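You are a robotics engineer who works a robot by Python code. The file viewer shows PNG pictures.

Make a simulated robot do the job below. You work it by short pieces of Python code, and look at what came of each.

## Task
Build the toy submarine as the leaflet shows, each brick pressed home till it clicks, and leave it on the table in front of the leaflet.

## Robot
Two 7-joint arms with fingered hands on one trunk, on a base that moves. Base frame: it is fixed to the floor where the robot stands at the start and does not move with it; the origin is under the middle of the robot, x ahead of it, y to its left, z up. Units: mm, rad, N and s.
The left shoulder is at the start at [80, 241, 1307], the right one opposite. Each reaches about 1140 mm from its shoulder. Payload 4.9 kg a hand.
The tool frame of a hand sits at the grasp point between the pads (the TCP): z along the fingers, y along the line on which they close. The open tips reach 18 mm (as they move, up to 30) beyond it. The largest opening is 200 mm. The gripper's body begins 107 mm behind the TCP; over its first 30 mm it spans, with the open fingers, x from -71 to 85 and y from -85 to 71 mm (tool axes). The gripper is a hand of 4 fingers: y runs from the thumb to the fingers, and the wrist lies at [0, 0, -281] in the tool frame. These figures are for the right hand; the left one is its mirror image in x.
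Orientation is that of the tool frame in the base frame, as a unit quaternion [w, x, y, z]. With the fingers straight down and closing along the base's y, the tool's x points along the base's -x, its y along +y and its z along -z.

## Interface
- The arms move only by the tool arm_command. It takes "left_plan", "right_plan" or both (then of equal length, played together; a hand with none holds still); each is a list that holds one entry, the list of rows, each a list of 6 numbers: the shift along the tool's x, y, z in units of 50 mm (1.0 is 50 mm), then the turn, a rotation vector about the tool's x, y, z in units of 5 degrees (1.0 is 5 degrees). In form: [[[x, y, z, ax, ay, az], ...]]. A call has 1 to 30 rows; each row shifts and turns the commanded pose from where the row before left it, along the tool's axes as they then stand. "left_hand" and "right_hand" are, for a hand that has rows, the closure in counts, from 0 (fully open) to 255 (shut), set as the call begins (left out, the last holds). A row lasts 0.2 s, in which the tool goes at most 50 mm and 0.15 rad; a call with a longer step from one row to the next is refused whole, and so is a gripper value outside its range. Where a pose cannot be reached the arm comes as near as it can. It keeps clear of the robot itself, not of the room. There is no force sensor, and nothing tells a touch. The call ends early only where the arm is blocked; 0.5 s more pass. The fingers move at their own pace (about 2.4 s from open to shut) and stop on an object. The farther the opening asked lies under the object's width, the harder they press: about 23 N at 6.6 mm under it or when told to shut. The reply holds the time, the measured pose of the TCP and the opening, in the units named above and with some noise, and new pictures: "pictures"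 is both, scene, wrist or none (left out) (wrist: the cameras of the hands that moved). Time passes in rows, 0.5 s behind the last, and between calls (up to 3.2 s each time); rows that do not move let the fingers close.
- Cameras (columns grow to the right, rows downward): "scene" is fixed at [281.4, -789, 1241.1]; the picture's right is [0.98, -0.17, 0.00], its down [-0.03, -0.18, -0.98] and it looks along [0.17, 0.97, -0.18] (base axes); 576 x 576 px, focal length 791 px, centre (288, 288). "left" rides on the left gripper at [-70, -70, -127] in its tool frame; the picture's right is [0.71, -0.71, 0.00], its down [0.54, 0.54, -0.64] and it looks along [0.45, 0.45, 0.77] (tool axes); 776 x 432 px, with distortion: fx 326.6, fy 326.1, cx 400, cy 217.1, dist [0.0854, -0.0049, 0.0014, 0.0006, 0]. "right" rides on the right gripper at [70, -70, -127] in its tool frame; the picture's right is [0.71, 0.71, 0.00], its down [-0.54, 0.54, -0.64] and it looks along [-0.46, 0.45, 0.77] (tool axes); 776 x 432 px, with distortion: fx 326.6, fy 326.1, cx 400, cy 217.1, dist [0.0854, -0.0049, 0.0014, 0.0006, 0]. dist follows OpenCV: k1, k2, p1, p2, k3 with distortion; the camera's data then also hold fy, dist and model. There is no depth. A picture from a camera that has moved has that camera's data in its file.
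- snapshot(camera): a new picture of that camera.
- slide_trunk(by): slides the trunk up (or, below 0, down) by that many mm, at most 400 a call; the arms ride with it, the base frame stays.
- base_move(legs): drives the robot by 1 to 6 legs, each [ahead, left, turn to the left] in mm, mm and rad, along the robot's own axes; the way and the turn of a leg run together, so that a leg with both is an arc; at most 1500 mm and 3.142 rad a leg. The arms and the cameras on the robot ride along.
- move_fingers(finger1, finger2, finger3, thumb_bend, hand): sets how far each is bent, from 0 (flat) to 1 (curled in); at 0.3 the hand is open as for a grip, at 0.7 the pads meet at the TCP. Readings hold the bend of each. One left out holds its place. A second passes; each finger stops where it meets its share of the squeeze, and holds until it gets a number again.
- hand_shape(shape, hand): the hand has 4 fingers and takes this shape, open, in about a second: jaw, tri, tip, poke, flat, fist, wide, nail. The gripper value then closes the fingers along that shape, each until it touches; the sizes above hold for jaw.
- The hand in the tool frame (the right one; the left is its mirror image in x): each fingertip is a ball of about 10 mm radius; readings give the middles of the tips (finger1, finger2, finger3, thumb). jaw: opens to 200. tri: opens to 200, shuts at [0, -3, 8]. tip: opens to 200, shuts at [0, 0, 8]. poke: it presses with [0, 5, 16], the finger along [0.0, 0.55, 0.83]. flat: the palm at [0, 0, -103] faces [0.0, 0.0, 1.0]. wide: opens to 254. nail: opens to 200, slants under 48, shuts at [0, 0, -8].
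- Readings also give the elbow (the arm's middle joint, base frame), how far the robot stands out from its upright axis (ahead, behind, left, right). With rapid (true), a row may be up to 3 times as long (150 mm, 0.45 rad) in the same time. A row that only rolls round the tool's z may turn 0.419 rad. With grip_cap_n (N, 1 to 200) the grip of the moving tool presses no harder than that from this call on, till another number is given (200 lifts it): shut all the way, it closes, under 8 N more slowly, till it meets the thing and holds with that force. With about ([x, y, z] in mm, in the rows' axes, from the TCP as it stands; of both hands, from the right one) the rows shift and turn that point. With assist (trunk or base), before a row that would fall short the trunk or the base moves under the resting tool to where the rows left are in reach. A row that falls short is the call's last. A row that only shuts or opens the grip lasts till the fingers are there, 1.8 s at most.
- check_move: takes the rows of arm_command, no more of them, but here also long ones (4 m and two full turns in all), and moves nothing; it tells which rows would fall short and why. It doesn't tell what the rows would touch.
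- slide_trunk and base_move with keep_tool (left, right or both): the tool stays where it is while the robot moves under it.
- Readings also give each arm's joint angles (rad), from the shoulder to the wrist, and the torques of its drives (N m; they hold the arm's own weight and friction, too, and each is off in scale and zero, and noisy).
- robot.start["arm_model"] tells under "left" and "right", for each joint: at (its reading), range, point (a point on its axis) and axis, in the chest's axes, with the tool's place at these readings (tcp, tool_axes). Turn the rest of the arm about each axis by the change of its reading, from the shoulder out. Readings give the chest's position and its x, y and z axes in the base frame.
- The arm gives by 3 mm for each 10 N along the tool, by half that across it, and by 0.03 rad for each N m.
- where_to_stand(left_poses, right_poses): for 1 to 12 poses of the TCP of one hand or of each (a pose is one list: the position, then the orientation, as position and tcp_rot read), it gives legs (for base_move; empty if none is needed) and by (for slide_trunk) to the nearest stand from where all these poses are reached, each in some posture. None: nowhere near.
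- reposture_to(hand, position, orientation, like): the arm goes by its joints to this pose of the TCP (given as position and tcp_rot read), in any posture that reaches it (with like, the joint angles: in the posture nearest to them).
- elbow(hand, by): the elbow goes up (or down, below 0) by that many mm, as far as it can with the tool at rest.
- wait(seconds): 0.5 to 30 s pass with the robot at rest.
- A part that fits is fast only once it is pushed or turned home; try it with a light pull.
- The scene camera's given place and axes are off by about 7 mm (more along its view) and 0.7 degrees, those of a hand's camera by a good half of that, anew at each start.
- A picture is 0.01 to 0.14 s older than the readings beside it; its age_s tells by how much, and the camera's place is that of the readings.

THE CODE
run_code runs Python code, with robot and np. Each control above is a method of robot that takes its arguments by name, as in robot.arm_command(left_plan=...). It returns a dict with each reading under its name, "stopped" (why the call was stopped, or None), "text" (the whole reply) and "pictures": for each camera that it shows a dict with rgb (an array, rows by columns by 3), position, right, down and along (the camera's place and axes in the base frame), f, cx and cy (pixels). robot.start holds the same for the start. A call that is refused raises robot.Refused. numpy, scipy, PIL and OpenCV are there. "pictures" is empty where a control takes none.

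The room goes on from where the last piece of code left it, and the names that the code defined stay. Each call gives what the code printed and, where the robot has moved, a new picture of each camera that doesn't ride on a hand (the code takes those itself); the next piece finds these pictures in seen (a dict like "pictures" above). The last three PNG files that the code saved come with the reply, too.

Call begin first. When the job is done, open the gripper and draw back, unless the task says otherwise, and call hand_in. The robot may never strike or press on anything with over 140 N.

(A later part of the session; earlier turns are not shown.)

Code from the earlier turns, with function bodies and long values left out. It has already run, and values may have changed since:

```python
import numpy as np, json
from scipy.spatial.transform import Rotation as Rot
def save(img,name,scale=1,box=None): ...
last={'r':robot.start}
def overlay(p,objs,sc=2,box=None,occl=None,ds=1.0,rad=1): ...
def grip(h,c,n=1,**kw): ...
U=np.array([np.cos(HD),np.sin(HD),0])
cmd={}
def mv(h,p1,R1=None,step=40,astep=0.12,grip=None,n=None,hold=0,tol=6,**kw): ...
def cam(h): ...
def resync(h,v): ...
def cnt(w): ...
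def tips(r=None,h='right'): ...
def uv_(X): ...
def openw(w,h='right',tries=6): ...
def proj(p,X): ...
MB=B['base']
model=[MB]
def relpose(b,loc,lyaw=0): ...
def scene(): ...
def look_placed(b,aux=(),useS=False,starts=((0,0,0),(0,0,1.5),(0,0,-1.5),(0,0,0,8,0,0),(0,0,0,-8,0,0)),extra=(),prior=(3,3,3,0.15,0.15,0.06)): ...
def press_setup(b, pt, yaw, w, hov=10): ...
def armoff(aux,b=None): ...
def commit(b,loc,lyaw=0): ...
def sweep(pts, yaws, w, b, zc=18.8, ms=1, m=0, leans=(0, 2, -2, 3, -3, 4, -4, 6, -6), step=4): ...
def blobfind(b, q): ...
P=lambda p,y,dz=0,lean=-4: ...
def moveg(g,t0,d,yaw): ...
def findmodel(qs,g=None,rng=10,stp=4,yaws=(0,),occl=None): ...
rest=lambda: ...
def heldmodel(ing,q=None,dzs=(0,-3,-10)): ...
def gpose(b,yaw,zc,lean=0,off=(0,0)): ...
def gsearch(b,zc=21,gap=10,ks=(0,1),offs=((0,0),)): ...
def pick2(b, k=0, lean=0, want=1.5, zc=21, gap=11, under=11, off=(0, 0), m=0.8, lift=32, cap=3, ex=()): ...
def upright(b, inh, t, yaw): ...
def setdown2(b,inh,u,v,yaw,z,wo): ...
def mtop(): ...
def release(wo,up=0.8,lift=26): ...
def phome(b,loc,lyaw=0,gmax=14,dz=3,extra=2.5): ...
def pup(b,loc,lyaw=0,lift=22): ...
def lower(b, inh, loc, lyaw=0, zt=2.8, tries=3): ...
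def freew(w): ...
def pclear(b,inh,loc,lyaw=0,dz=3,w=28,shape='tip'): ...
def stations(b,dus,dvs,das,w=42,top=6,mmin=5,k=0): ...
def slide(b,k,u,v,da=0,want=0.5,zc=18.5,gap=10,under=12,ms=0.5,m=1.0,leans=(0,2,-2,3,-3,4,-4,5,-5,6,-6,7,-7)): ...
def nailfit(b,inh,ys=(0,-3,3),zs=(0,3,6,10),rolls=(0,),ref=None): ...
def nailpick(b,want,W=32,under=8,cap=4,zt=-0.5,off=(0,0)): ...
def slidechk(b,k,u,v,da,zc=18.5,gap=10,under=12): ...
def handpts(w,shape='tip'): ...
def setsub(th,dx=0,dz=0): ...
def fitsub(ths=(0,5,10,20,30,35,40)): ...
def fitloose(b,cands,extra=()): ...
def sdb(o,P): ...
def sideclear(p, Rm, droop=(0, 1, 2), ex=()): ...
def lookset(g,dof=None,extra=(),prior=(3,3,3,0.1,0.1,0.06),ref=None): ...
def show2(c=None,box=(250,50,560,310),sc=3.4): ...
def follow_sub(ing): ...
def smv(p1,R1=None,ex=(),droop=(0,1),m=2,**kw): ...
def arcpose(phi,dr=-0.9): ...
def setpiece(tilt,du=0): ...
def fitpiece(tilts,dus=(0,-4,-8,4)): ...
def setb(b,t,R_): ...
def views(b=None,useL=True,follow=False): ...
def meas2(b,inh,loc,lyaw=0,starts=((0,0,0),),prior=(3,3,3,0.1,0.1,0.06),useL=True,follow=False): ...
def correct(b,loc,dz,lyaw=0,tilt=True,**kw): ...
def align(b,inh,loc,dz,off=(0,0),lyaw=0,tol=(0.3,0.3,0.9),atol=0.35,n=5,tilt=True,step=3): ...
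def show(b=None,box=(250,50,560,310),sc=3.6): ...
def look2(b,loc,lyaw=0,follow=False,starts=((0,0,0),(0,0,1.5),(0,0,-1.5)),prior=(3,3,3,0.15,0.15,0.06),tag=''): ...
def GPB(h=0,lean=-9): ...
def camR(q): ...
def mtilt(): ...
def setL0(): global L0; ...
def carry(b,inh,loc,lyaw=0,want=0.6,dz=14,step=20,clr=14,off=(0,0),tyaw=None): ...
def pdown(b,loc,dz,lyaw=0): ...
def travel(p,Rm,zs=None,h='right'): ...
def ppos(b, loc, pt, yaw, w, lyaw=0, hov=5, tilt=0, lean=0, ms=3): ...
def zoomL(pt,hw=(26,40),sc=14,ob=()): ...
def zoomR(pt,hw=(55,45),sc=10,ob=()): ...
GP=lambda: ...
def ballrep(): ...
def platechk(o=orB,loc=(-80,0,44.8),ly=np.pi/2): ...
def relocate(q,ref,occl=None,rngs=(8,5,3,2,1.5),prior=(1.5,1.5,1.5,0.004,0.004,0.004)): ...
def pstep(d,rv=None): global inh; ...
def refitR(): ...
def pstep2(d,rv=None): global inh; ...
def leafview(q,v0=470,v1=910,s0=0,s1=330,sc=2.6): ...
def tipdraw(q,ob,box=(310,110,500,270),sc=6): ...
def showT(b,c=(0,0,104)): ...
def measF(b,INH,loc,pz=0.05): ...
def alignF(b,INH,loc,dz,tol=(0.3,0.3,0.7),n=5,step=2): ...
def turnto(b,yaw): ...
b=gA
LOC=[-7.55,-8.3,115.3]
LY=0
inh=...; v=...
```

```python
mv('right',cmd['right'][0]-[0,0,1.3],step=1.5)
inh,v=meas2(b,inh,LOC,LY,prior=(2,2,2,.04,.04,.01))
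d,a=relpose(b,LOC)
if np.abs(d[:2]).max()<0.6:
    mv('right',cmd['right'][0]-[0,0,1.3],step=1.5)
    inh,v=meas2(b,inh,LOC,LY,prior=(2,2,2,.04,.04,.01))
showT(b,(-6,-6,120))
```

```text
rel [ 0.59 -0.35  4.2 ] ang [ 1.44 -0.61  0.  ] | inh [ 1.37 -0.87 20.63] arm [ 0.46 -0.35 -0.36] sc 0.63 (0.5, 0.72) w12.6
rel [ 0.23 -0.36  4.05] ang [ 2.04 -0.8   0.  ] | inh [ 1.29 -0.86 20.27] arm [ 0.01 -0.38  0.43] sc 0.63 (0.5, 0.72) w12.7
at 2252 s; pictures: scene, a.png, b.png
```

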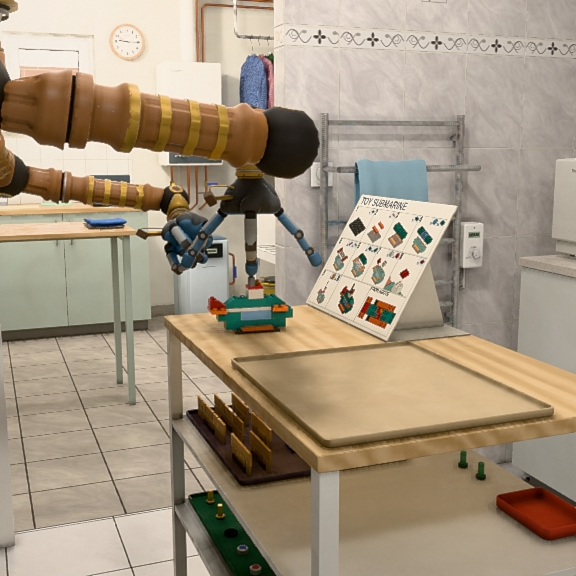

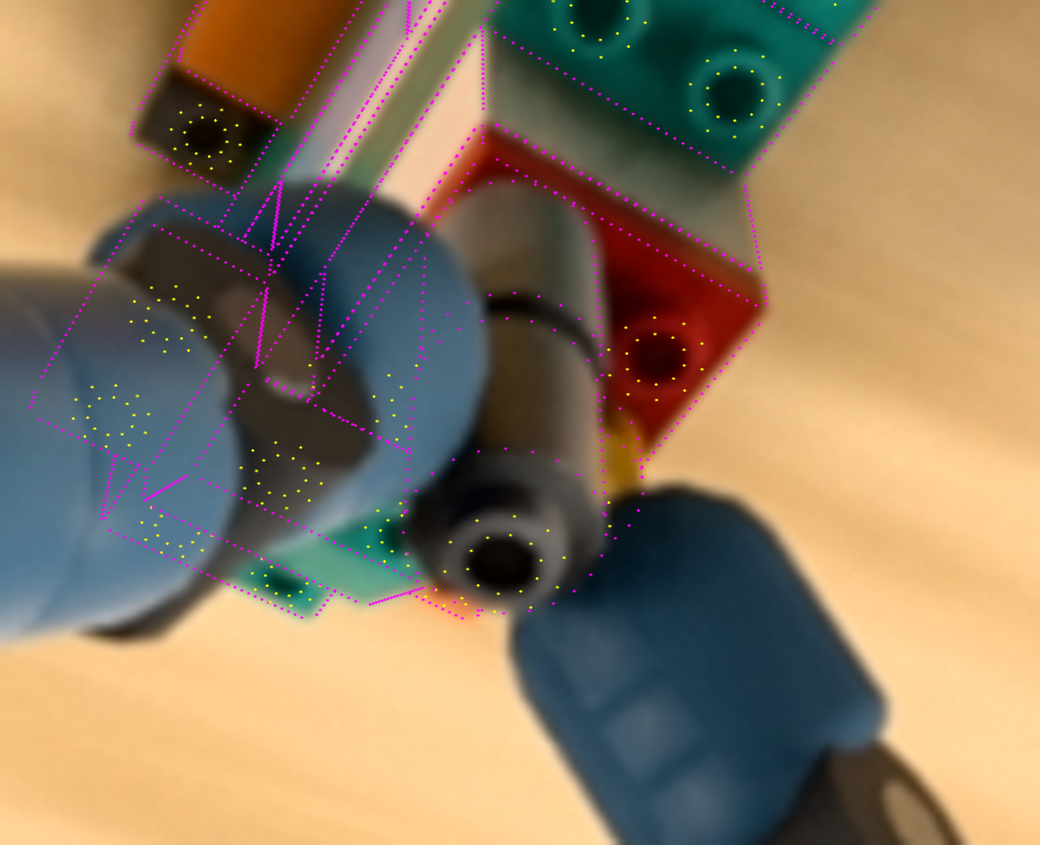

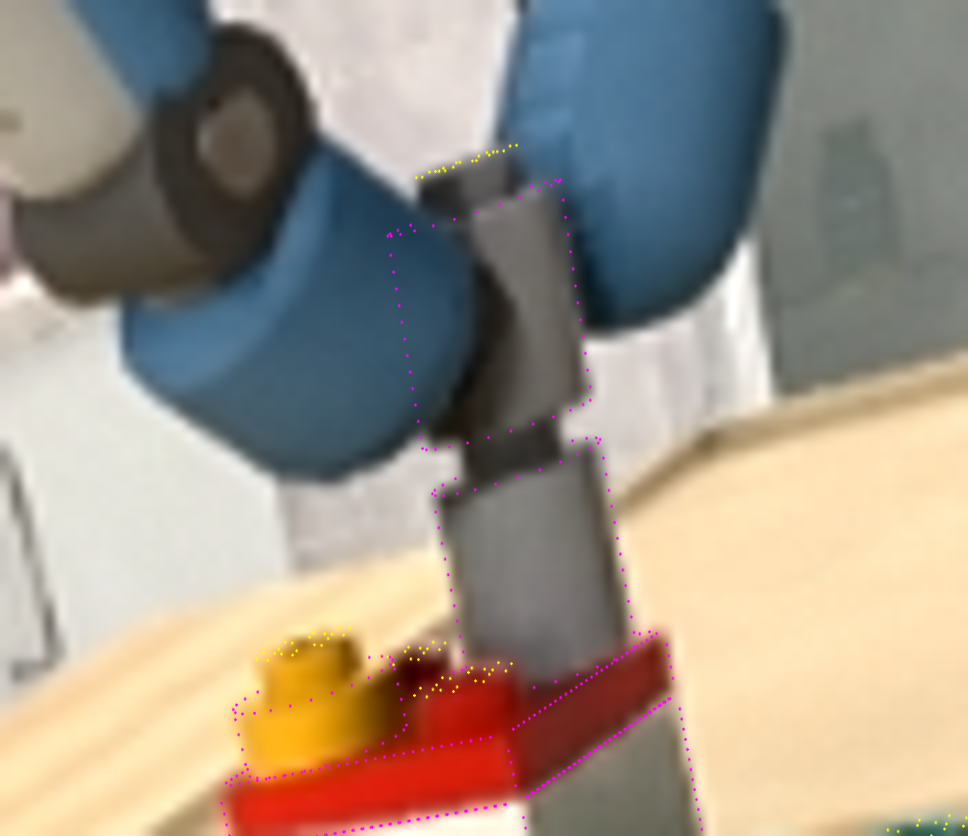

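```python
mv('right',cmd['right'][0]+MB.R@[-0.1,0.2,0]-[0,0,0.8],step=1.5)
inh,v=meas2(b,inh,LOC,LY,prior=(2,2,2,.04,.04,.01))
inh,v=meas2(b,inh,LOC,LY,prior=(2,2,2,.04,.04,.01))
showT(b,(-6,-6,120))
```

```text
rel [-0.03  0.69  3.17] ang [ 2.08 -0.72  0.  ] | inh [ 1.3  -1.08 20.06] arm [-0.18  0.7   0.14] sc 0.65 (0.5, 0.72) w12.7
rel [-0.05  0.64  3.18] ang [ 2.06 -0.61  0.  ] | inh [ 1.32 -1.13 20.08] arm [-0.17  0.68  0.17] sc 0.62 (0.49, 0.72) w12.7
at 2253 s; pictures: scene, a.png, b.png
```

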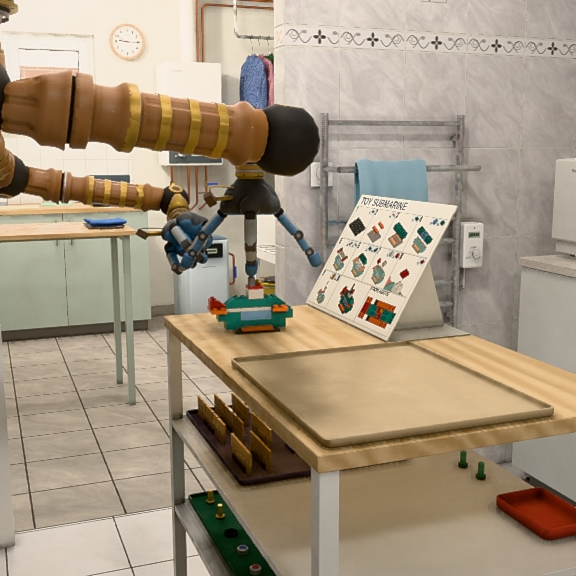

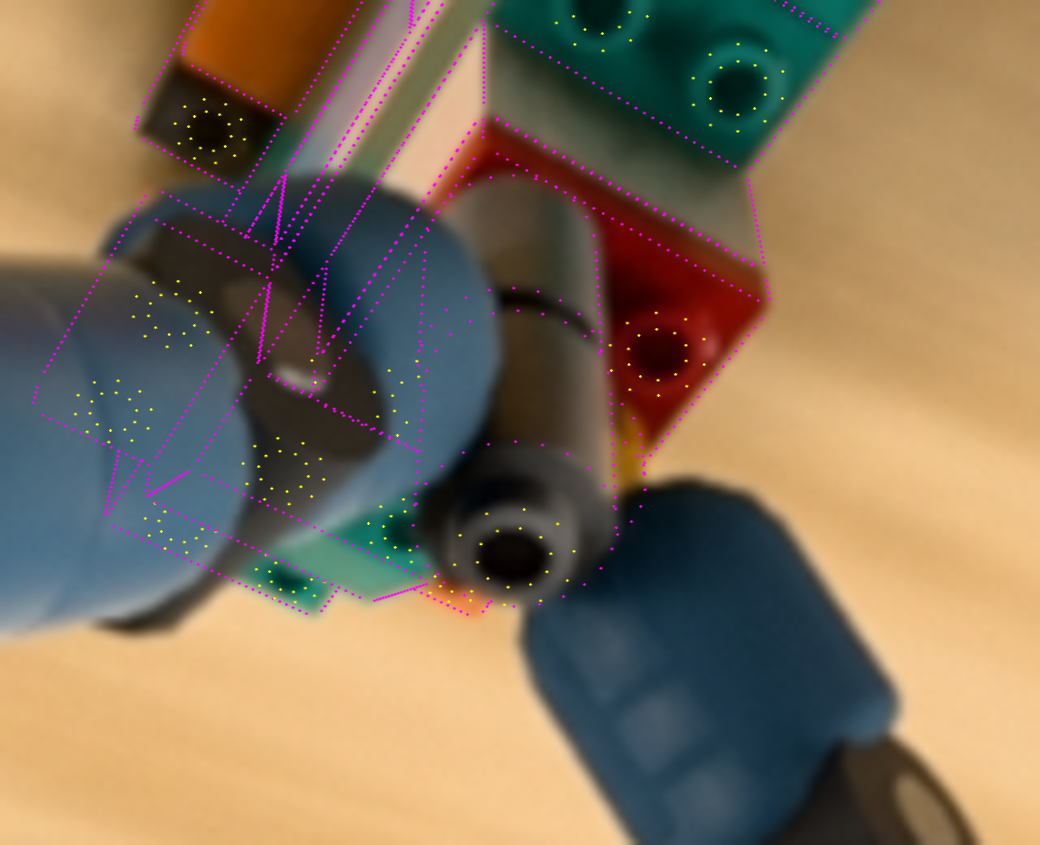

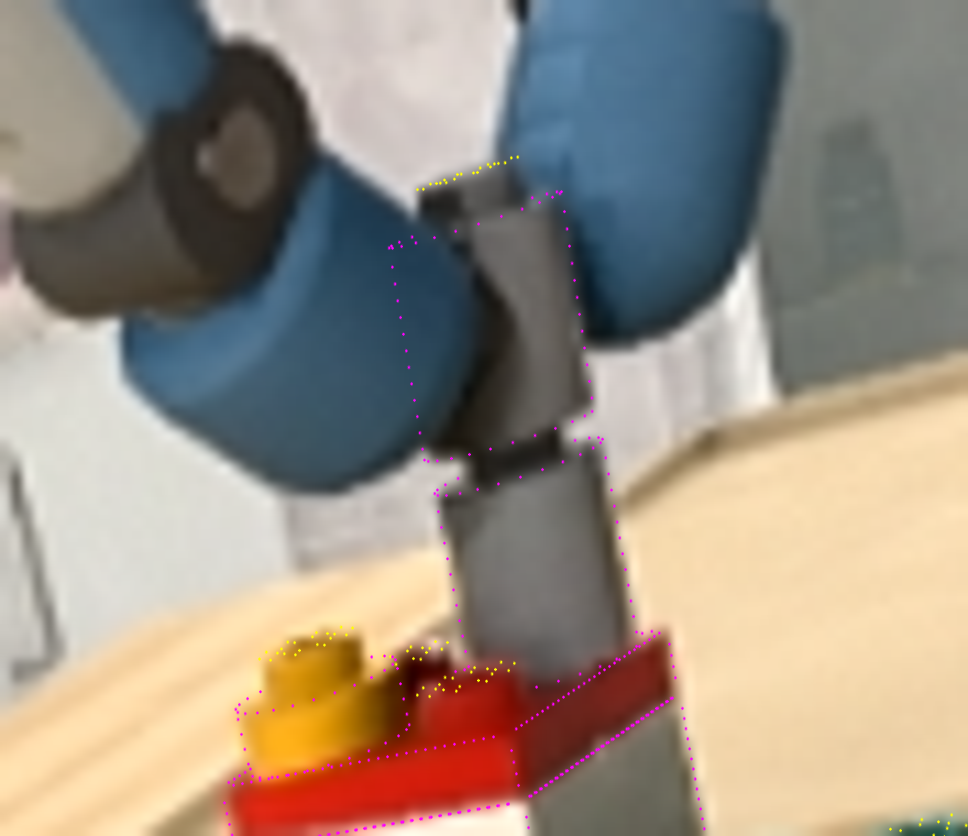

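```python
M_=Rot.from_rotvec(MB.R@np.radians([-1.4,0.4,0])).as_matrix()
p0,R0=cmd['right'];c_=b.t+[0,0,8]
mv('right',c_+M_@(p0-c_)+MB.R@[0.05,-0.3,0],M_@R0,step=1.5)
inh,v=meas2(b,inh,LOC,LY,prior=(2,2,2,.04,.04,.01))
grip('right',cnt(6),2,grip_cap_n=7)
inh,v=meas2(b,inh,LOC,LY,prior=(2,2,2,.04,.04,.01))
print(tips())
showT(b,(-6,-6,120))
```

```text
rel [-0.05  0.47  3.11] ang [2.53 0.26 0.  ] | inh [ 1.61 -0.49 19.94] arm [-0.01  0.38 -0.05] sc 0.61 (0.5, 0.73) w12.6
rel [-0.07  0.6   3.08] ang [1.65 0.5  0.  ] | inh [ 1.72 -0.53 19.69] arm [ 0.03  0.58 -0.33] sc 0.63 (0.49, 0.73) w12.7
2254.7 w12.7 | 15.0,7.6  -15.2,8.3 | side 118,5 -120,5
at 2255 s; pictures: scene, a.png, b.png
```

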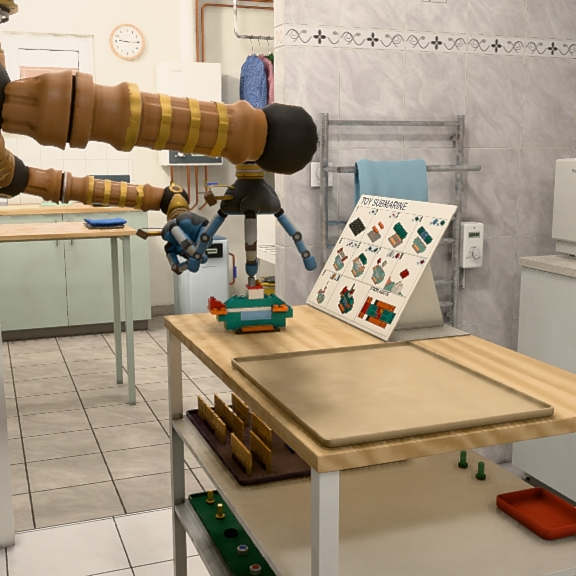

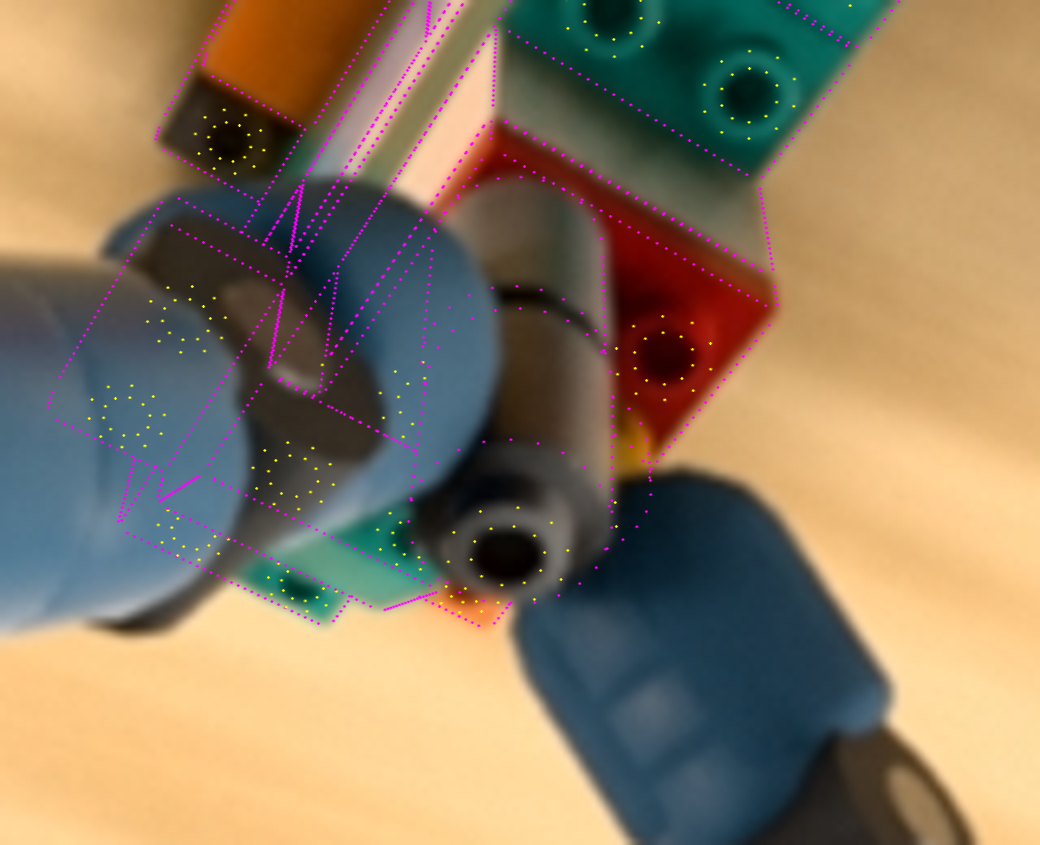

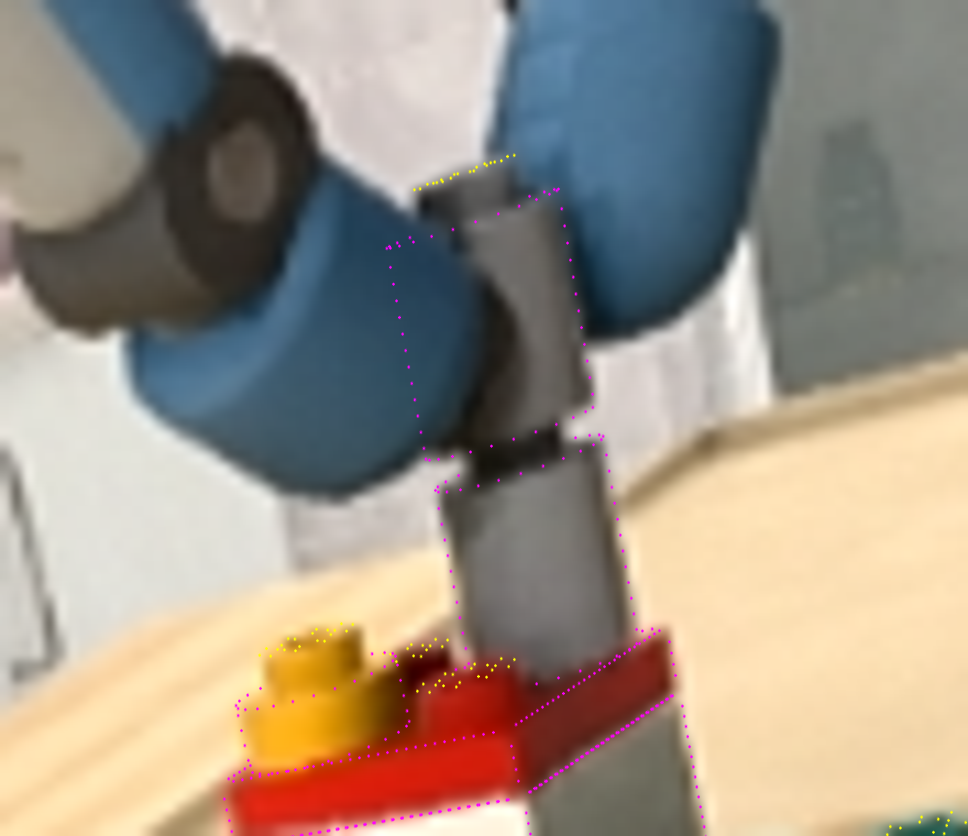

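```python
mv('right',cmd['right'][0]+MB.R@[0,0.2,0]-[0,0,1.2],step=1.5,tol=30)
inh,v=meas2(b,inh,LOC,LY,prior=(2,2,2,.04,.04,.01))
for i in range(3):
    d,a=relpose(b,LOC)
    if v[2]>2.4 or np.abs(a[:2]).max()>4 or np.abs(d[:2]).max()>1.3: break
    mv('right',cmd['right'][0]-[0,0,1.1],step=1.5,tol=30)
    inh,v=meas2(b,inh,LOC,LY,prior=(2,2,2,.04,.04,.01))
print(tips())
showT(b,(-6,-6,120))
```

```text
rel [-0.09  0.6   2.91] ang [1.79 0.04 0.  ] | inh [ 1.47 -0.45 19.35] arm [-0.2   0.27  0.36] sc 0.61 (0.51, 0.73) w12.7
rel [-0.03  0.57  2.8 ] ang [1.88 0.77 0.  ] | inh [ 1.77 -0.51 19.2 ] arm [0.17 0.24 1.21] sc 0.61 (0.5, 0.73) w12.9
rel [-0.08  0.57  1.81] ang [1.8  1.52 0.  ] | inh [ 2.07 -0.61 19.1 ] arm [0.44 0.28 1.22] sc 0.63 (0.52, 0.73) w12.9
rel [-0.26  0.56  0.38] ang [1.19 1.7  0.  ] | inh [ 2.14 -0.79 19.15] arm [0.32 0.44 0.93] sc 0.57 (0.5, 0.73) w12.9
2257.5 w12.9 | 15.0,7.6  -15.5,7.7 | side 116,6 -117,6
at 2258 s; pictures: scene, a.png, b.png
```

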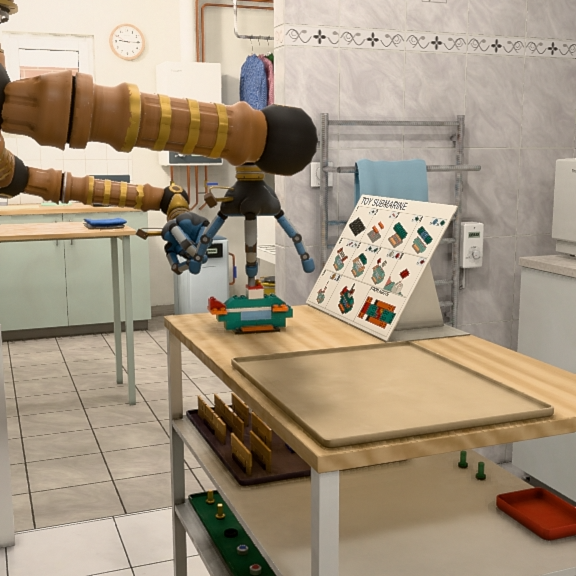

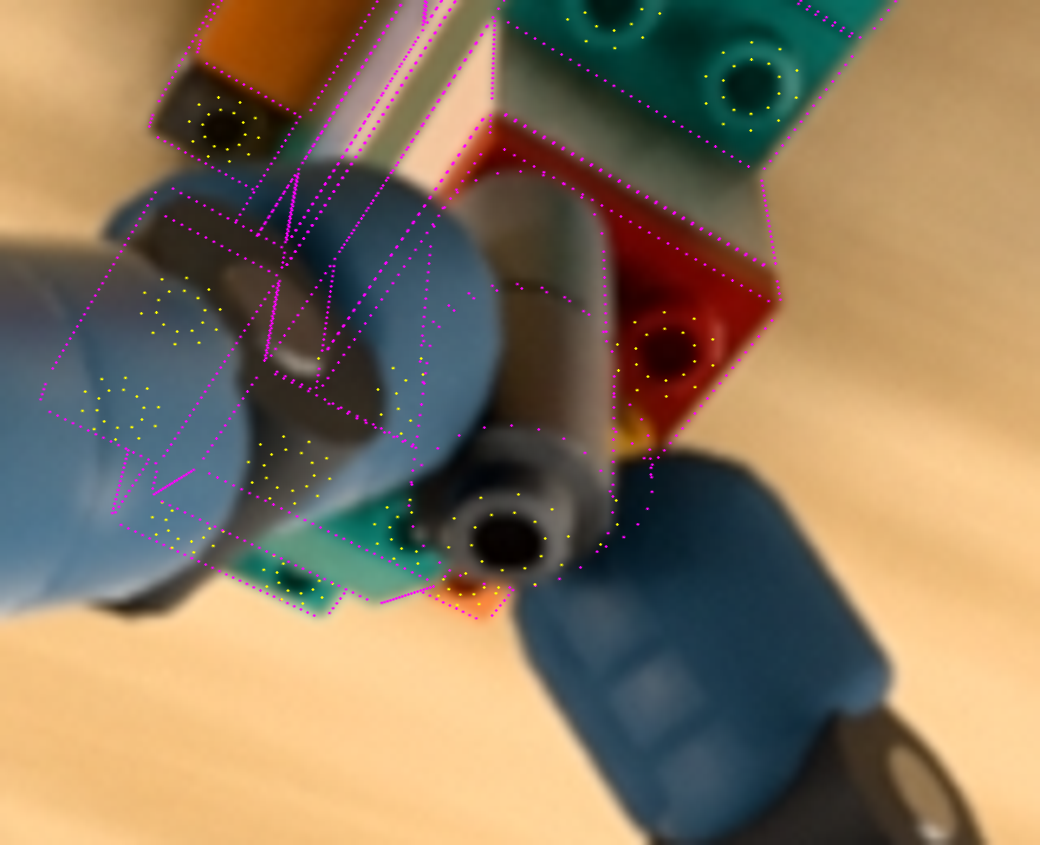

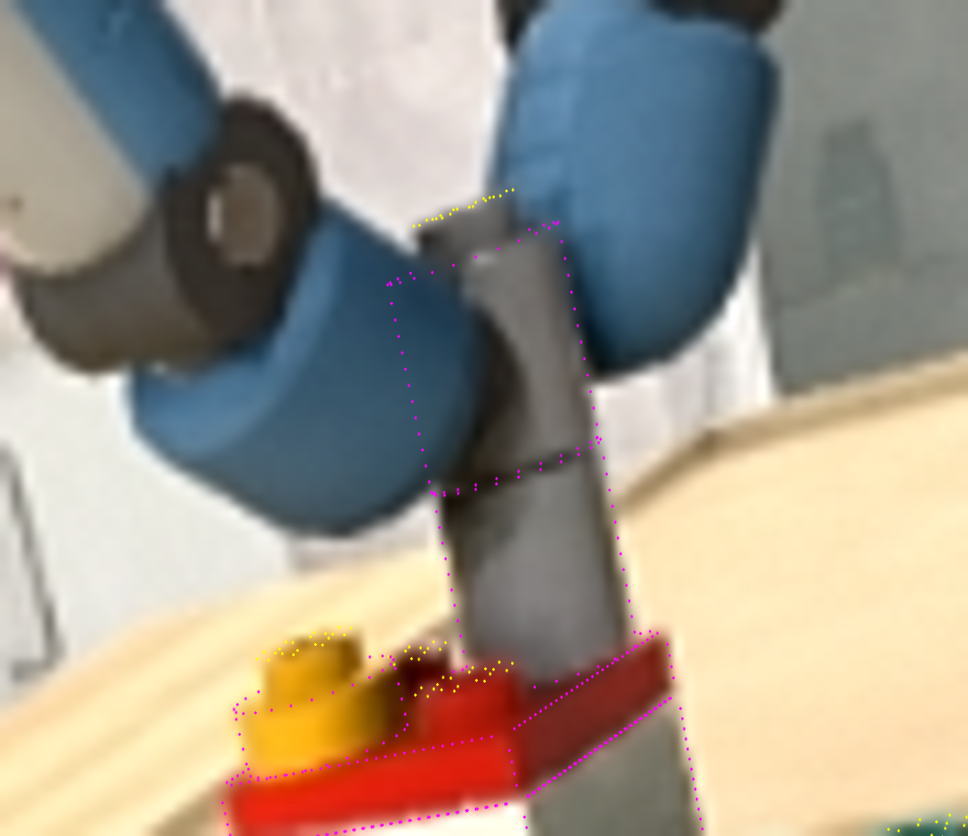

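```python
for i in range(3):
    d,a=relpose(b,LOC)
    if v[2]>2.6 or np.abs(a[:2]).max()>4 or np.abs(d[:2]).max()>1.3: break
    mv('right',cmd['right'][0]-[0,0,1.0],step=1.5,tol=30)
    inh,v=meas2(b,inh,LOC,LY,prior=(2,2,2,.04,.04,.01))
print(tips())
showT(b,(-6,-6,120))
```

```text
rel [-0.47  0.64 -0.54] ang [0.2  1.23 0.  ] | inh [ 1.91 -0.9  19.35] arm [-0.11  0.64  1.21] sc 0.55 (0.5, 0.73) w13.0
rel [-0.44  0.6  -0.68] ang [-0.31  1.31  0.  ] | inh [ 2.01 -1.01 19.39] arm [0.05 0.69 2.11] sc 0.50 (0.48, 0.73) w13.0
rel [-0.48  0.54 -0.51] ang [-0.22  1.11  0.  ] | inh [ 2.1  -1.15 18.93] arm [0.12 0.74 2.82] sc 0.50 (0.51, 0.73) w13.3
2259.6 w13.3 | 15.0,7.6  -15.5,7.7 | side 116,6 -117,6
at 2260 s; pictures: scene, a.png, b.png
```

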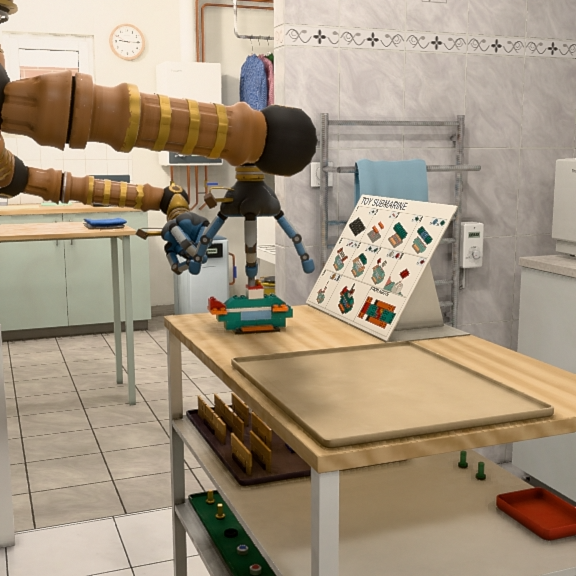

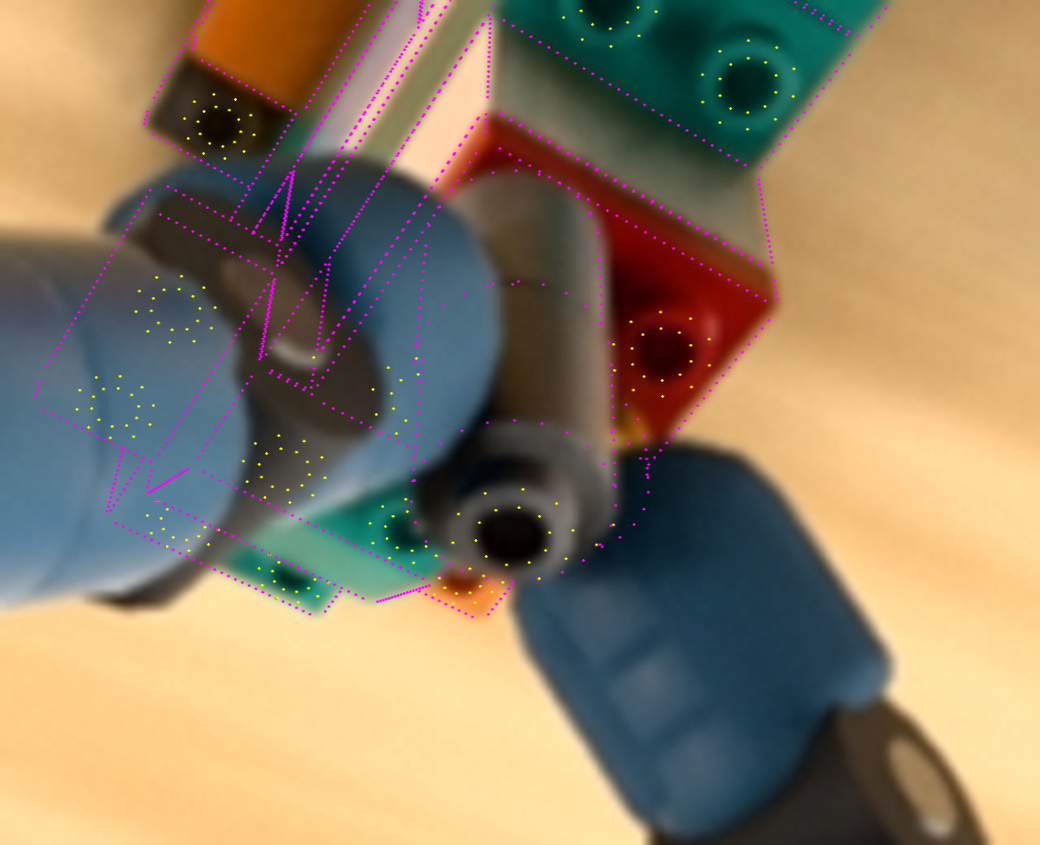

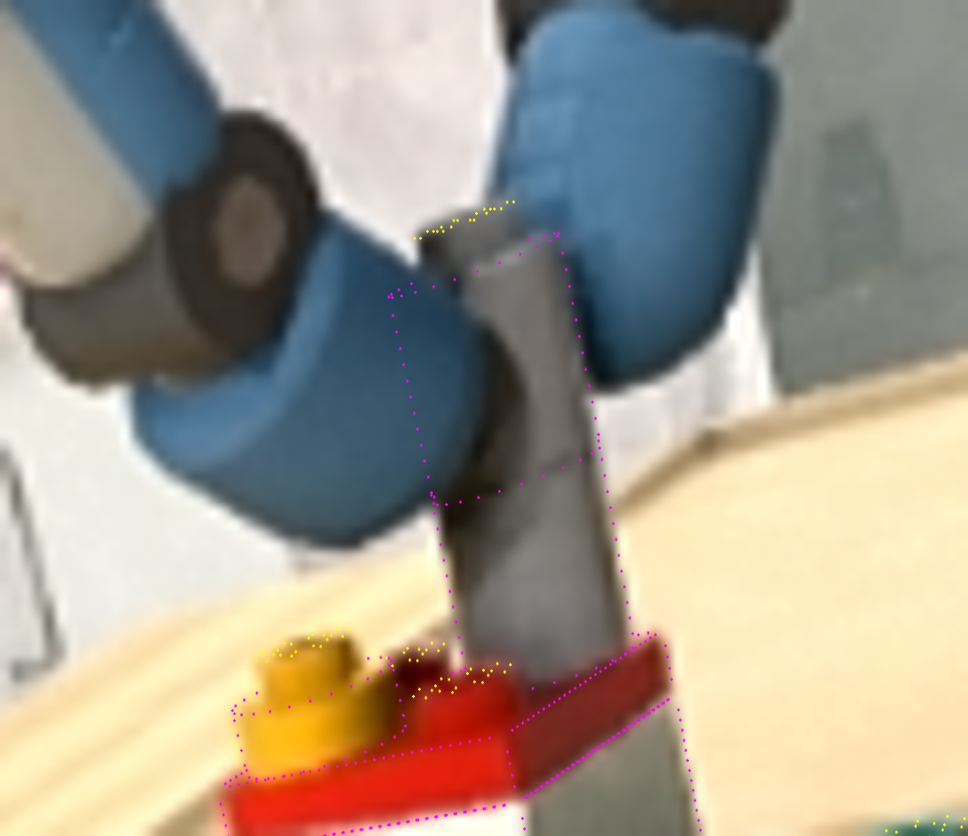

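```python
mv('right',cmd['right'][0]+[0.05,0.35,2.7],step=1.5,tol=30)
inh,v=meas2(b,inh,LOC,LY,prior=(2,2,2,.04,.04,.01))
openw(30);print(tips())
mv('right',cmd['right'][0]+[0,0,6],step=3)
mv('right',cmd['right'][0]+[0,0,26],step=8)
v=look2(b,LOC,LY,follow=True,prior=(1.5,1.5,2,.04,.04,.01))
showT(b,(-6,-6,120))
platechk(gB,(-7.55,-8,96),0)
```

```text
rel [-0.38  0.54 -0.32] ang [-0.05  0.75  0.  ] | inh [ 1.86 -1.09 19.55] arm [-0.08  0.39  0.94] sc 0.52 (0.51, 0.73) w12.4
2262.7 w29.8 | 23.2,8.4  -24.0,8.0 | side 145,-13 -140,-9
follow 0.49 [ 0.2 -0.3  0. ]
 tcp 165.5 give [ 0.01 -0.48 -0.07] rel [-0.39  0.37  0.04] ang [0.05 0.9  0.  ] sc 0.62 (0.49, 0.73) 2264.9 w29.8 | 23.2,8.4  -24.0,8.0
at 2265 s; pictures: scene, a.png, b.png
```

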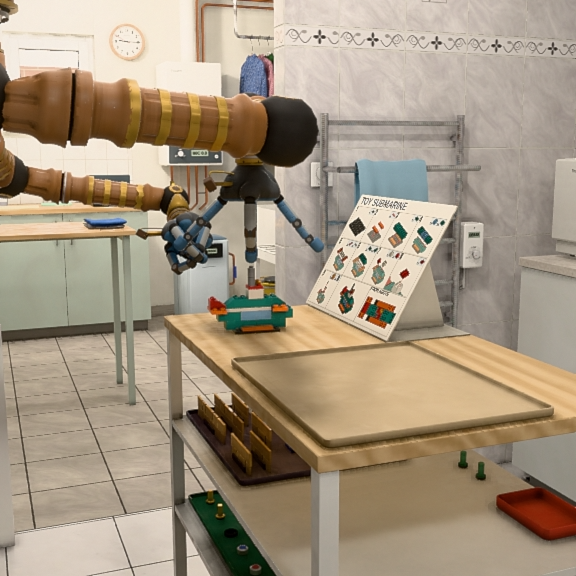

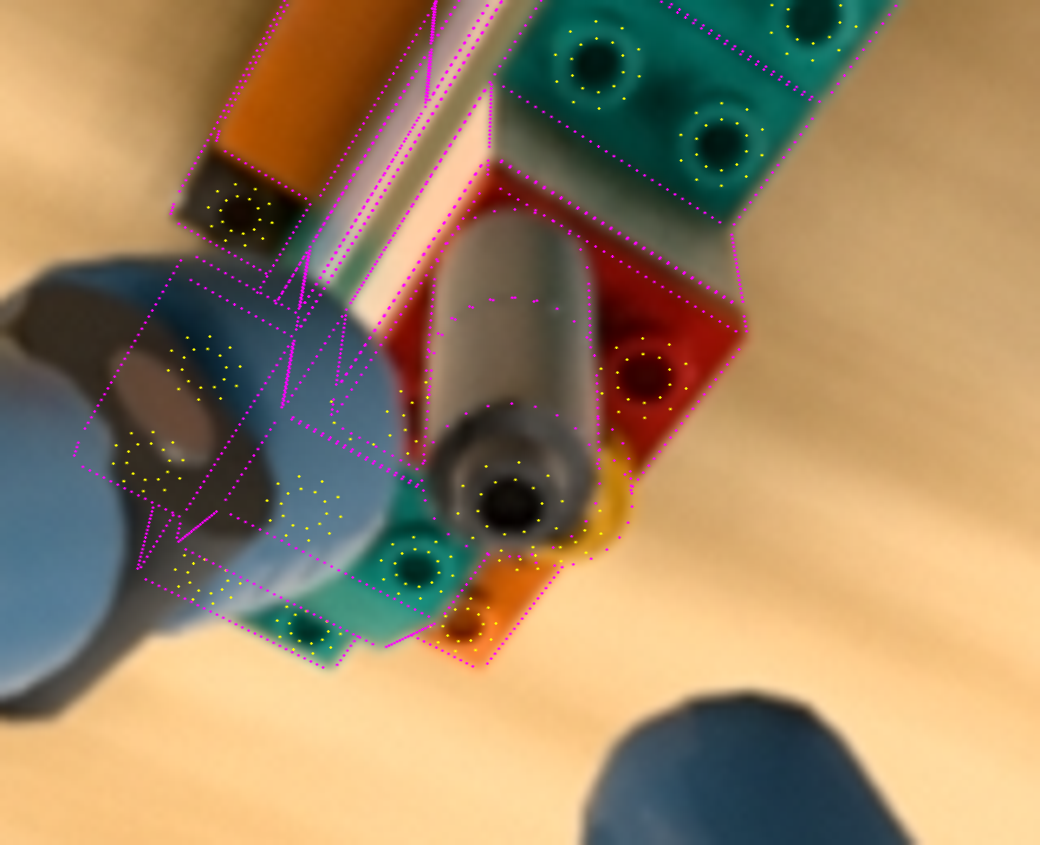

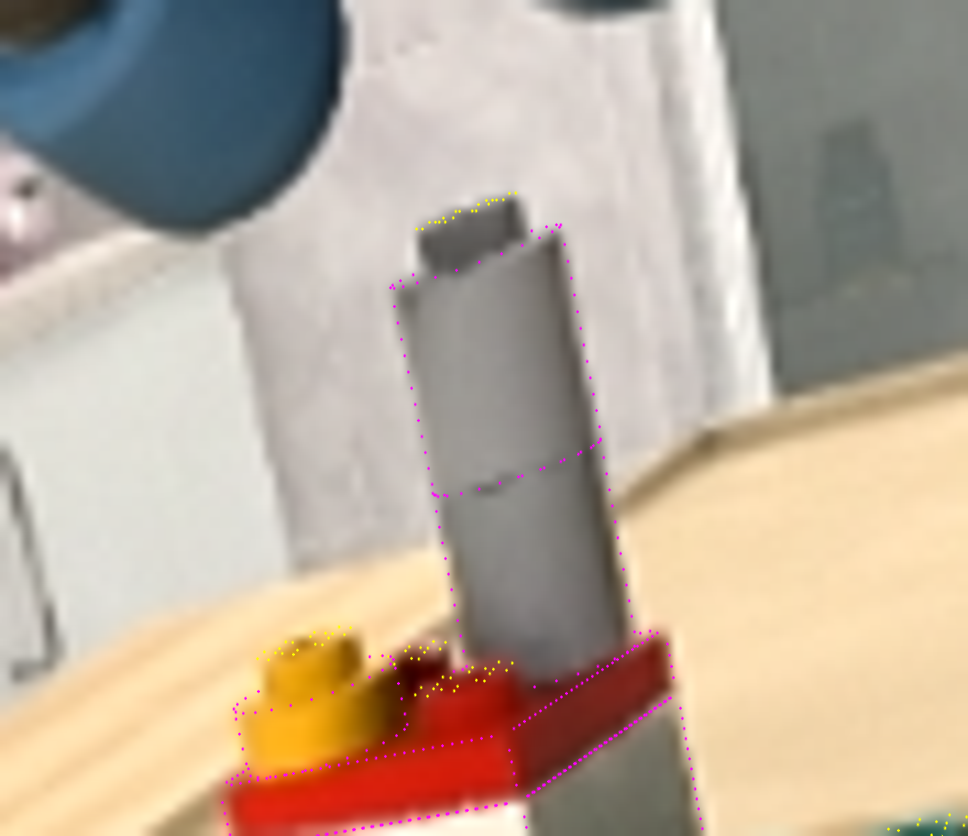

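```python
print(platechk(gB,(-7.55,-8,96),0))
commit(b,LOC,LY)
print([ (o.name,o.kind,o.nx,o.ny,np.round(MB.R.T@(o.t-MB.t),1).tolist()) for o in model])
print(uv_(MB.t), cmd['right'][0], cmd['left'][0])
```

```text
gB rel [-0.14  0.14  0.45] ang [1.02 0.14 0.  ] sc 0.73
[('base', 'box', 6, 4, [0.0, 0.0, 0.0]), ('tiB', 'tile', 4, 1, [-0.0, 24.0, 6.4]), ('tiA', 'tile', 4, 1, [-0.0, -24.0, 6.4]), ('t4B', 'box', 4, 2, [-32.0, -0.0, 6.4]), ('t4A', 'box', 4, 2, [32.0, 0.0, 6.4]), ('blB', 'box', 2, 2, [-16.0, 0.0, 25.6]), ('blA', 'box', 2, 2, [16.0, -0.0, 25.6]), ('t3A', 'box', 3, 2, [-56.0, 0.0, 25.6]), ('w6', 'box', 6, 2, [-16.0, -0.0, 44.8]), ('t3B', 'box', 3, 2, [56.0, -0.0, 25.6]), ('orA', 'box', 4, 2, [48.0, -0.0, 44.8]), ('orB', 'box', 4, 2, [-80.0, -0.0, 44.8]), ('t4C', 'box', 4, 2, [-0.0, -0.0, 51.2]), ('slB', 'slope', 2, 2, [-48.0, -0.0, 51.2]), ('slA', 'slope', 2, 2, [48.0, 0.0, 51.2]), ('slR', 'slope', 2, 2, [-80.0, -0.0, 51.2]), ('w2', 'box', 2, 2, [0.3, -0.0, 70.4]), ('red', 'box', 2, 2, [0.4, -0.0, 89.6]), ('yel', 'round', 1, 1, [8.5, 8.0, 96.0]), ('gB', 'round', 1, 1, [-7.6, -8.1, 96.1]), ('gA', 'round', 1, 1, [-7.6, -8.3, 115.3])]
[147.97 685.74] [ 486.32  817.05 1028.07] [ 392.34 1048.44  962.47]
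at 2265 s; pictures: none, as the robot has not moved
```

```python
Lq=cam('left');Lq,f1=relocate(Lq,model,model);last['L']=Lq
c=proj(Lq,[MB.t+[0,0,65]-U*8])[0]
save(np.rot90(overlay(Lq,[],sc=4.6,box=(c[0]-105,c[1]-120,c[0]+95,c[1]+120)),-1),'a.png')
smv(cmd['right'][0]+[0,0,70],step=15,droop=(0,1,2))
q=cam('right');save(overlay(q,[],sc=1.6,box=(0,0,776,432)),'b.png')
S=scene();save(overlay(S,[],sc=4,box=(195,180,475,350)),'c.png')
```

```text
at 2266 s; pictures: scene, a.png, b.png, c.png
```

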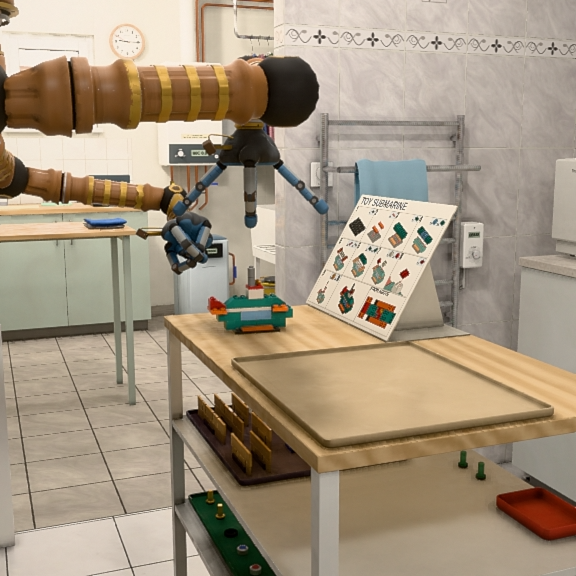

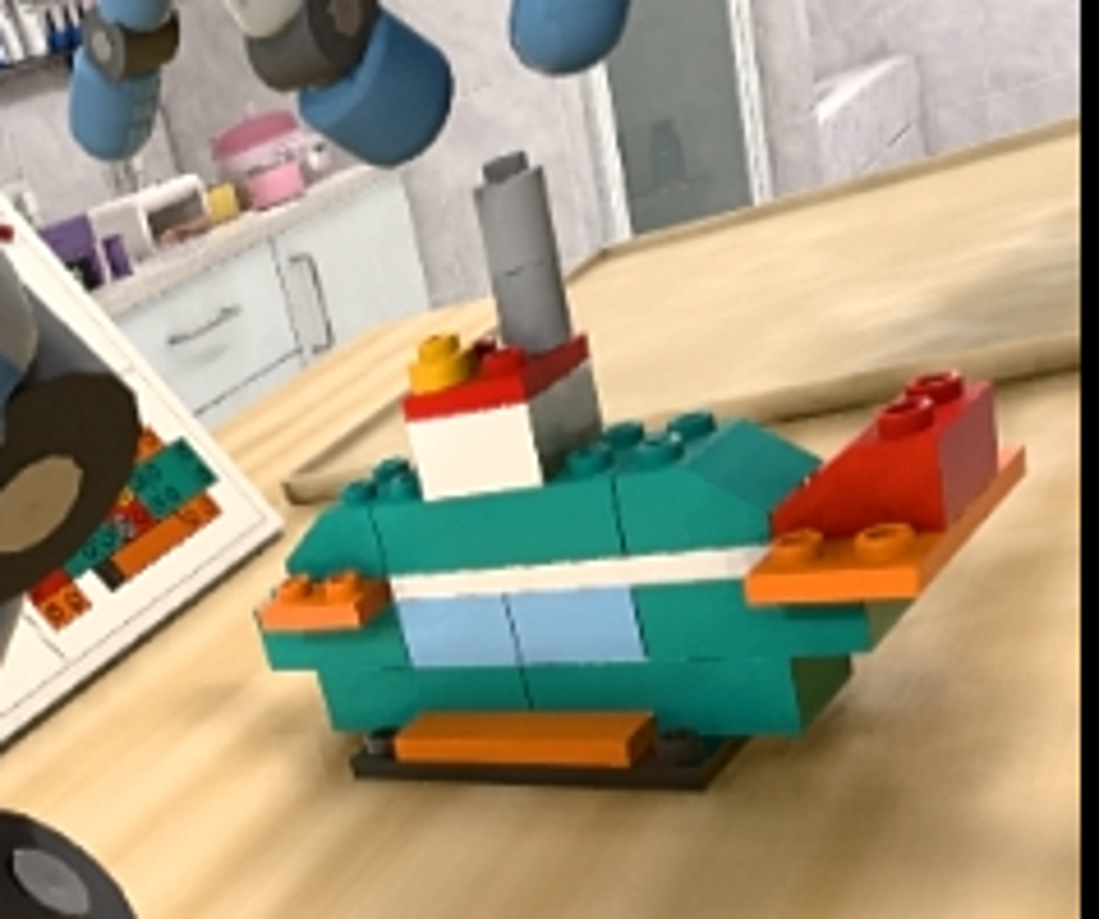

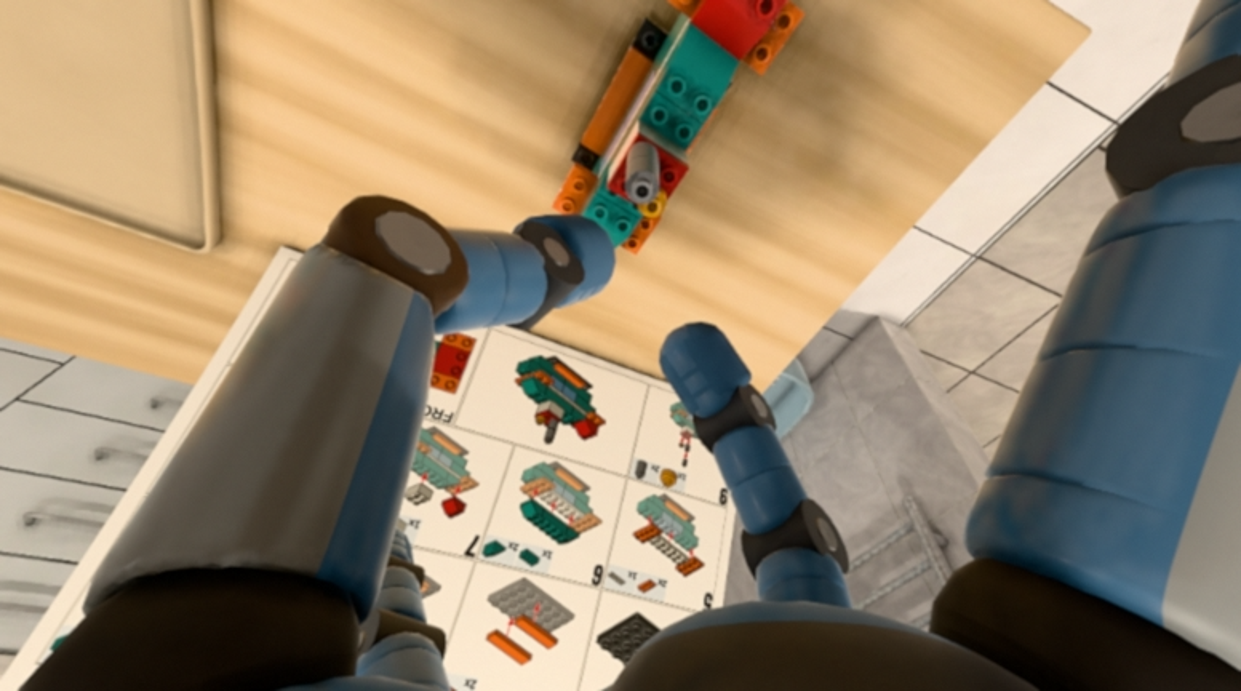

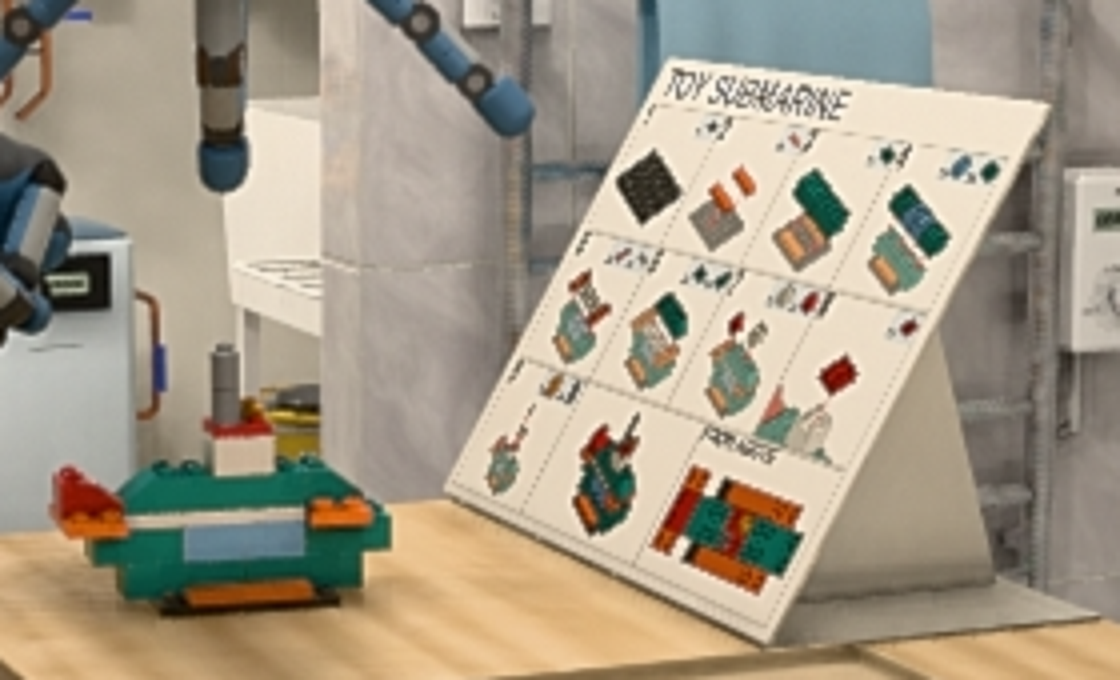

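```python
qs,oc,tp,tR,v=views(None,True,False)
for o in model:
    if o.name=='base': continue
    loc=MB.R.T@(o.t-MB.t);Rl=MB.R.T@o.R;ly=np.arctan2(Rl[1,0],Rl[0,0])
    try: print(platechk(o,loc,ly))
    except Exception as e: print(o.name,e)
L=last['L']
save(zoomL((0,0,100),hw=(45,45),sc=11),'a.png')
save(zoomL((-70,15,50),hw=(45,55),sc=10),'b.png')
save(zoomL((45,15,40),hw=(45,45),sc=11),'c.png')
```

```text
tiB rel [ 0.52 -1.34 -0.86] ang [0.76 0.15 0.26] sc 0.60
   tiA rel [ 0.06 -0.31 -0.08] ang [-0.    0.58  0.22] sc 0.25
   t4B rel [0.59 1.14 0.47] ang [ 0.3  -1.24  2.31] sc 0.59
   t4A rel [-0.13  0.13  0.07] ang [ 0.07 -0.39  0.03] sc 0.68
   blB rel [-0.2  -0.06  0.09] ang [-0.1  -0.52 -0.82] sc 0.64
   blA rel [-0.45  0.07 -0.08] ang [ 0.37 -0.14  0.36] sc 0.83
   t3A rel [-0.33  1.68  0.64] ang [0.3  0.39 0.63] sc 0.77
   w6 rel [-0.01  0.01  0.04] ang [ 0.05  0.02 -0.07] sc 0.61
   t3B rel [-0.92  0.64  0.43] ang [0.39 1.89 0.31] sc 0.40
   orA rel [ 0.26 -0.01 -0.16] ang [ 0.11 -0.25  0.46] sc 0.57
   orB rel [-0.06  0.11  0.23] ang [-0.47 -0.82 -0.23] sc 0.53
   t4C rel [-0.57  0.12 -0.03] ang [ 0.27 -0.04  0.4 ] sc 0.55
   slB rel [0.33 0.06 0.12] ang [ 0.41 -0.54 -0.06] sc 0.50
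   slA rel [-0.12 -0.02  0.11] ang [0.09 1.19 1.08] sc 0.47
   slR rel [ 0.29 -0.06 -0.04] ang [ 0.06 -1.33 -0.18] sc 0.48
   w2 rel [ 0.3  -0.03  0.14] ang [-0.56 -0.39  0.24] sc 0.77
   red rel [-0.02 -0.1   0.05] ang [-0.07 -0.23  0.19] sc 0.60
   yel rel [-0.23 -0.05  0.01] ang [0.03 0.43 0.  ] sc 0.61
   gB rel [0.02 0.14 0.47] ang [ 0.56 -0.43  0.  ] sc 0.58
   gA rel [-0.21  0.1   0.06] ang [0.07 0.31 0.  ] sc 0.59
at 2266 s; pictures: a.png, b.png, c.png
```

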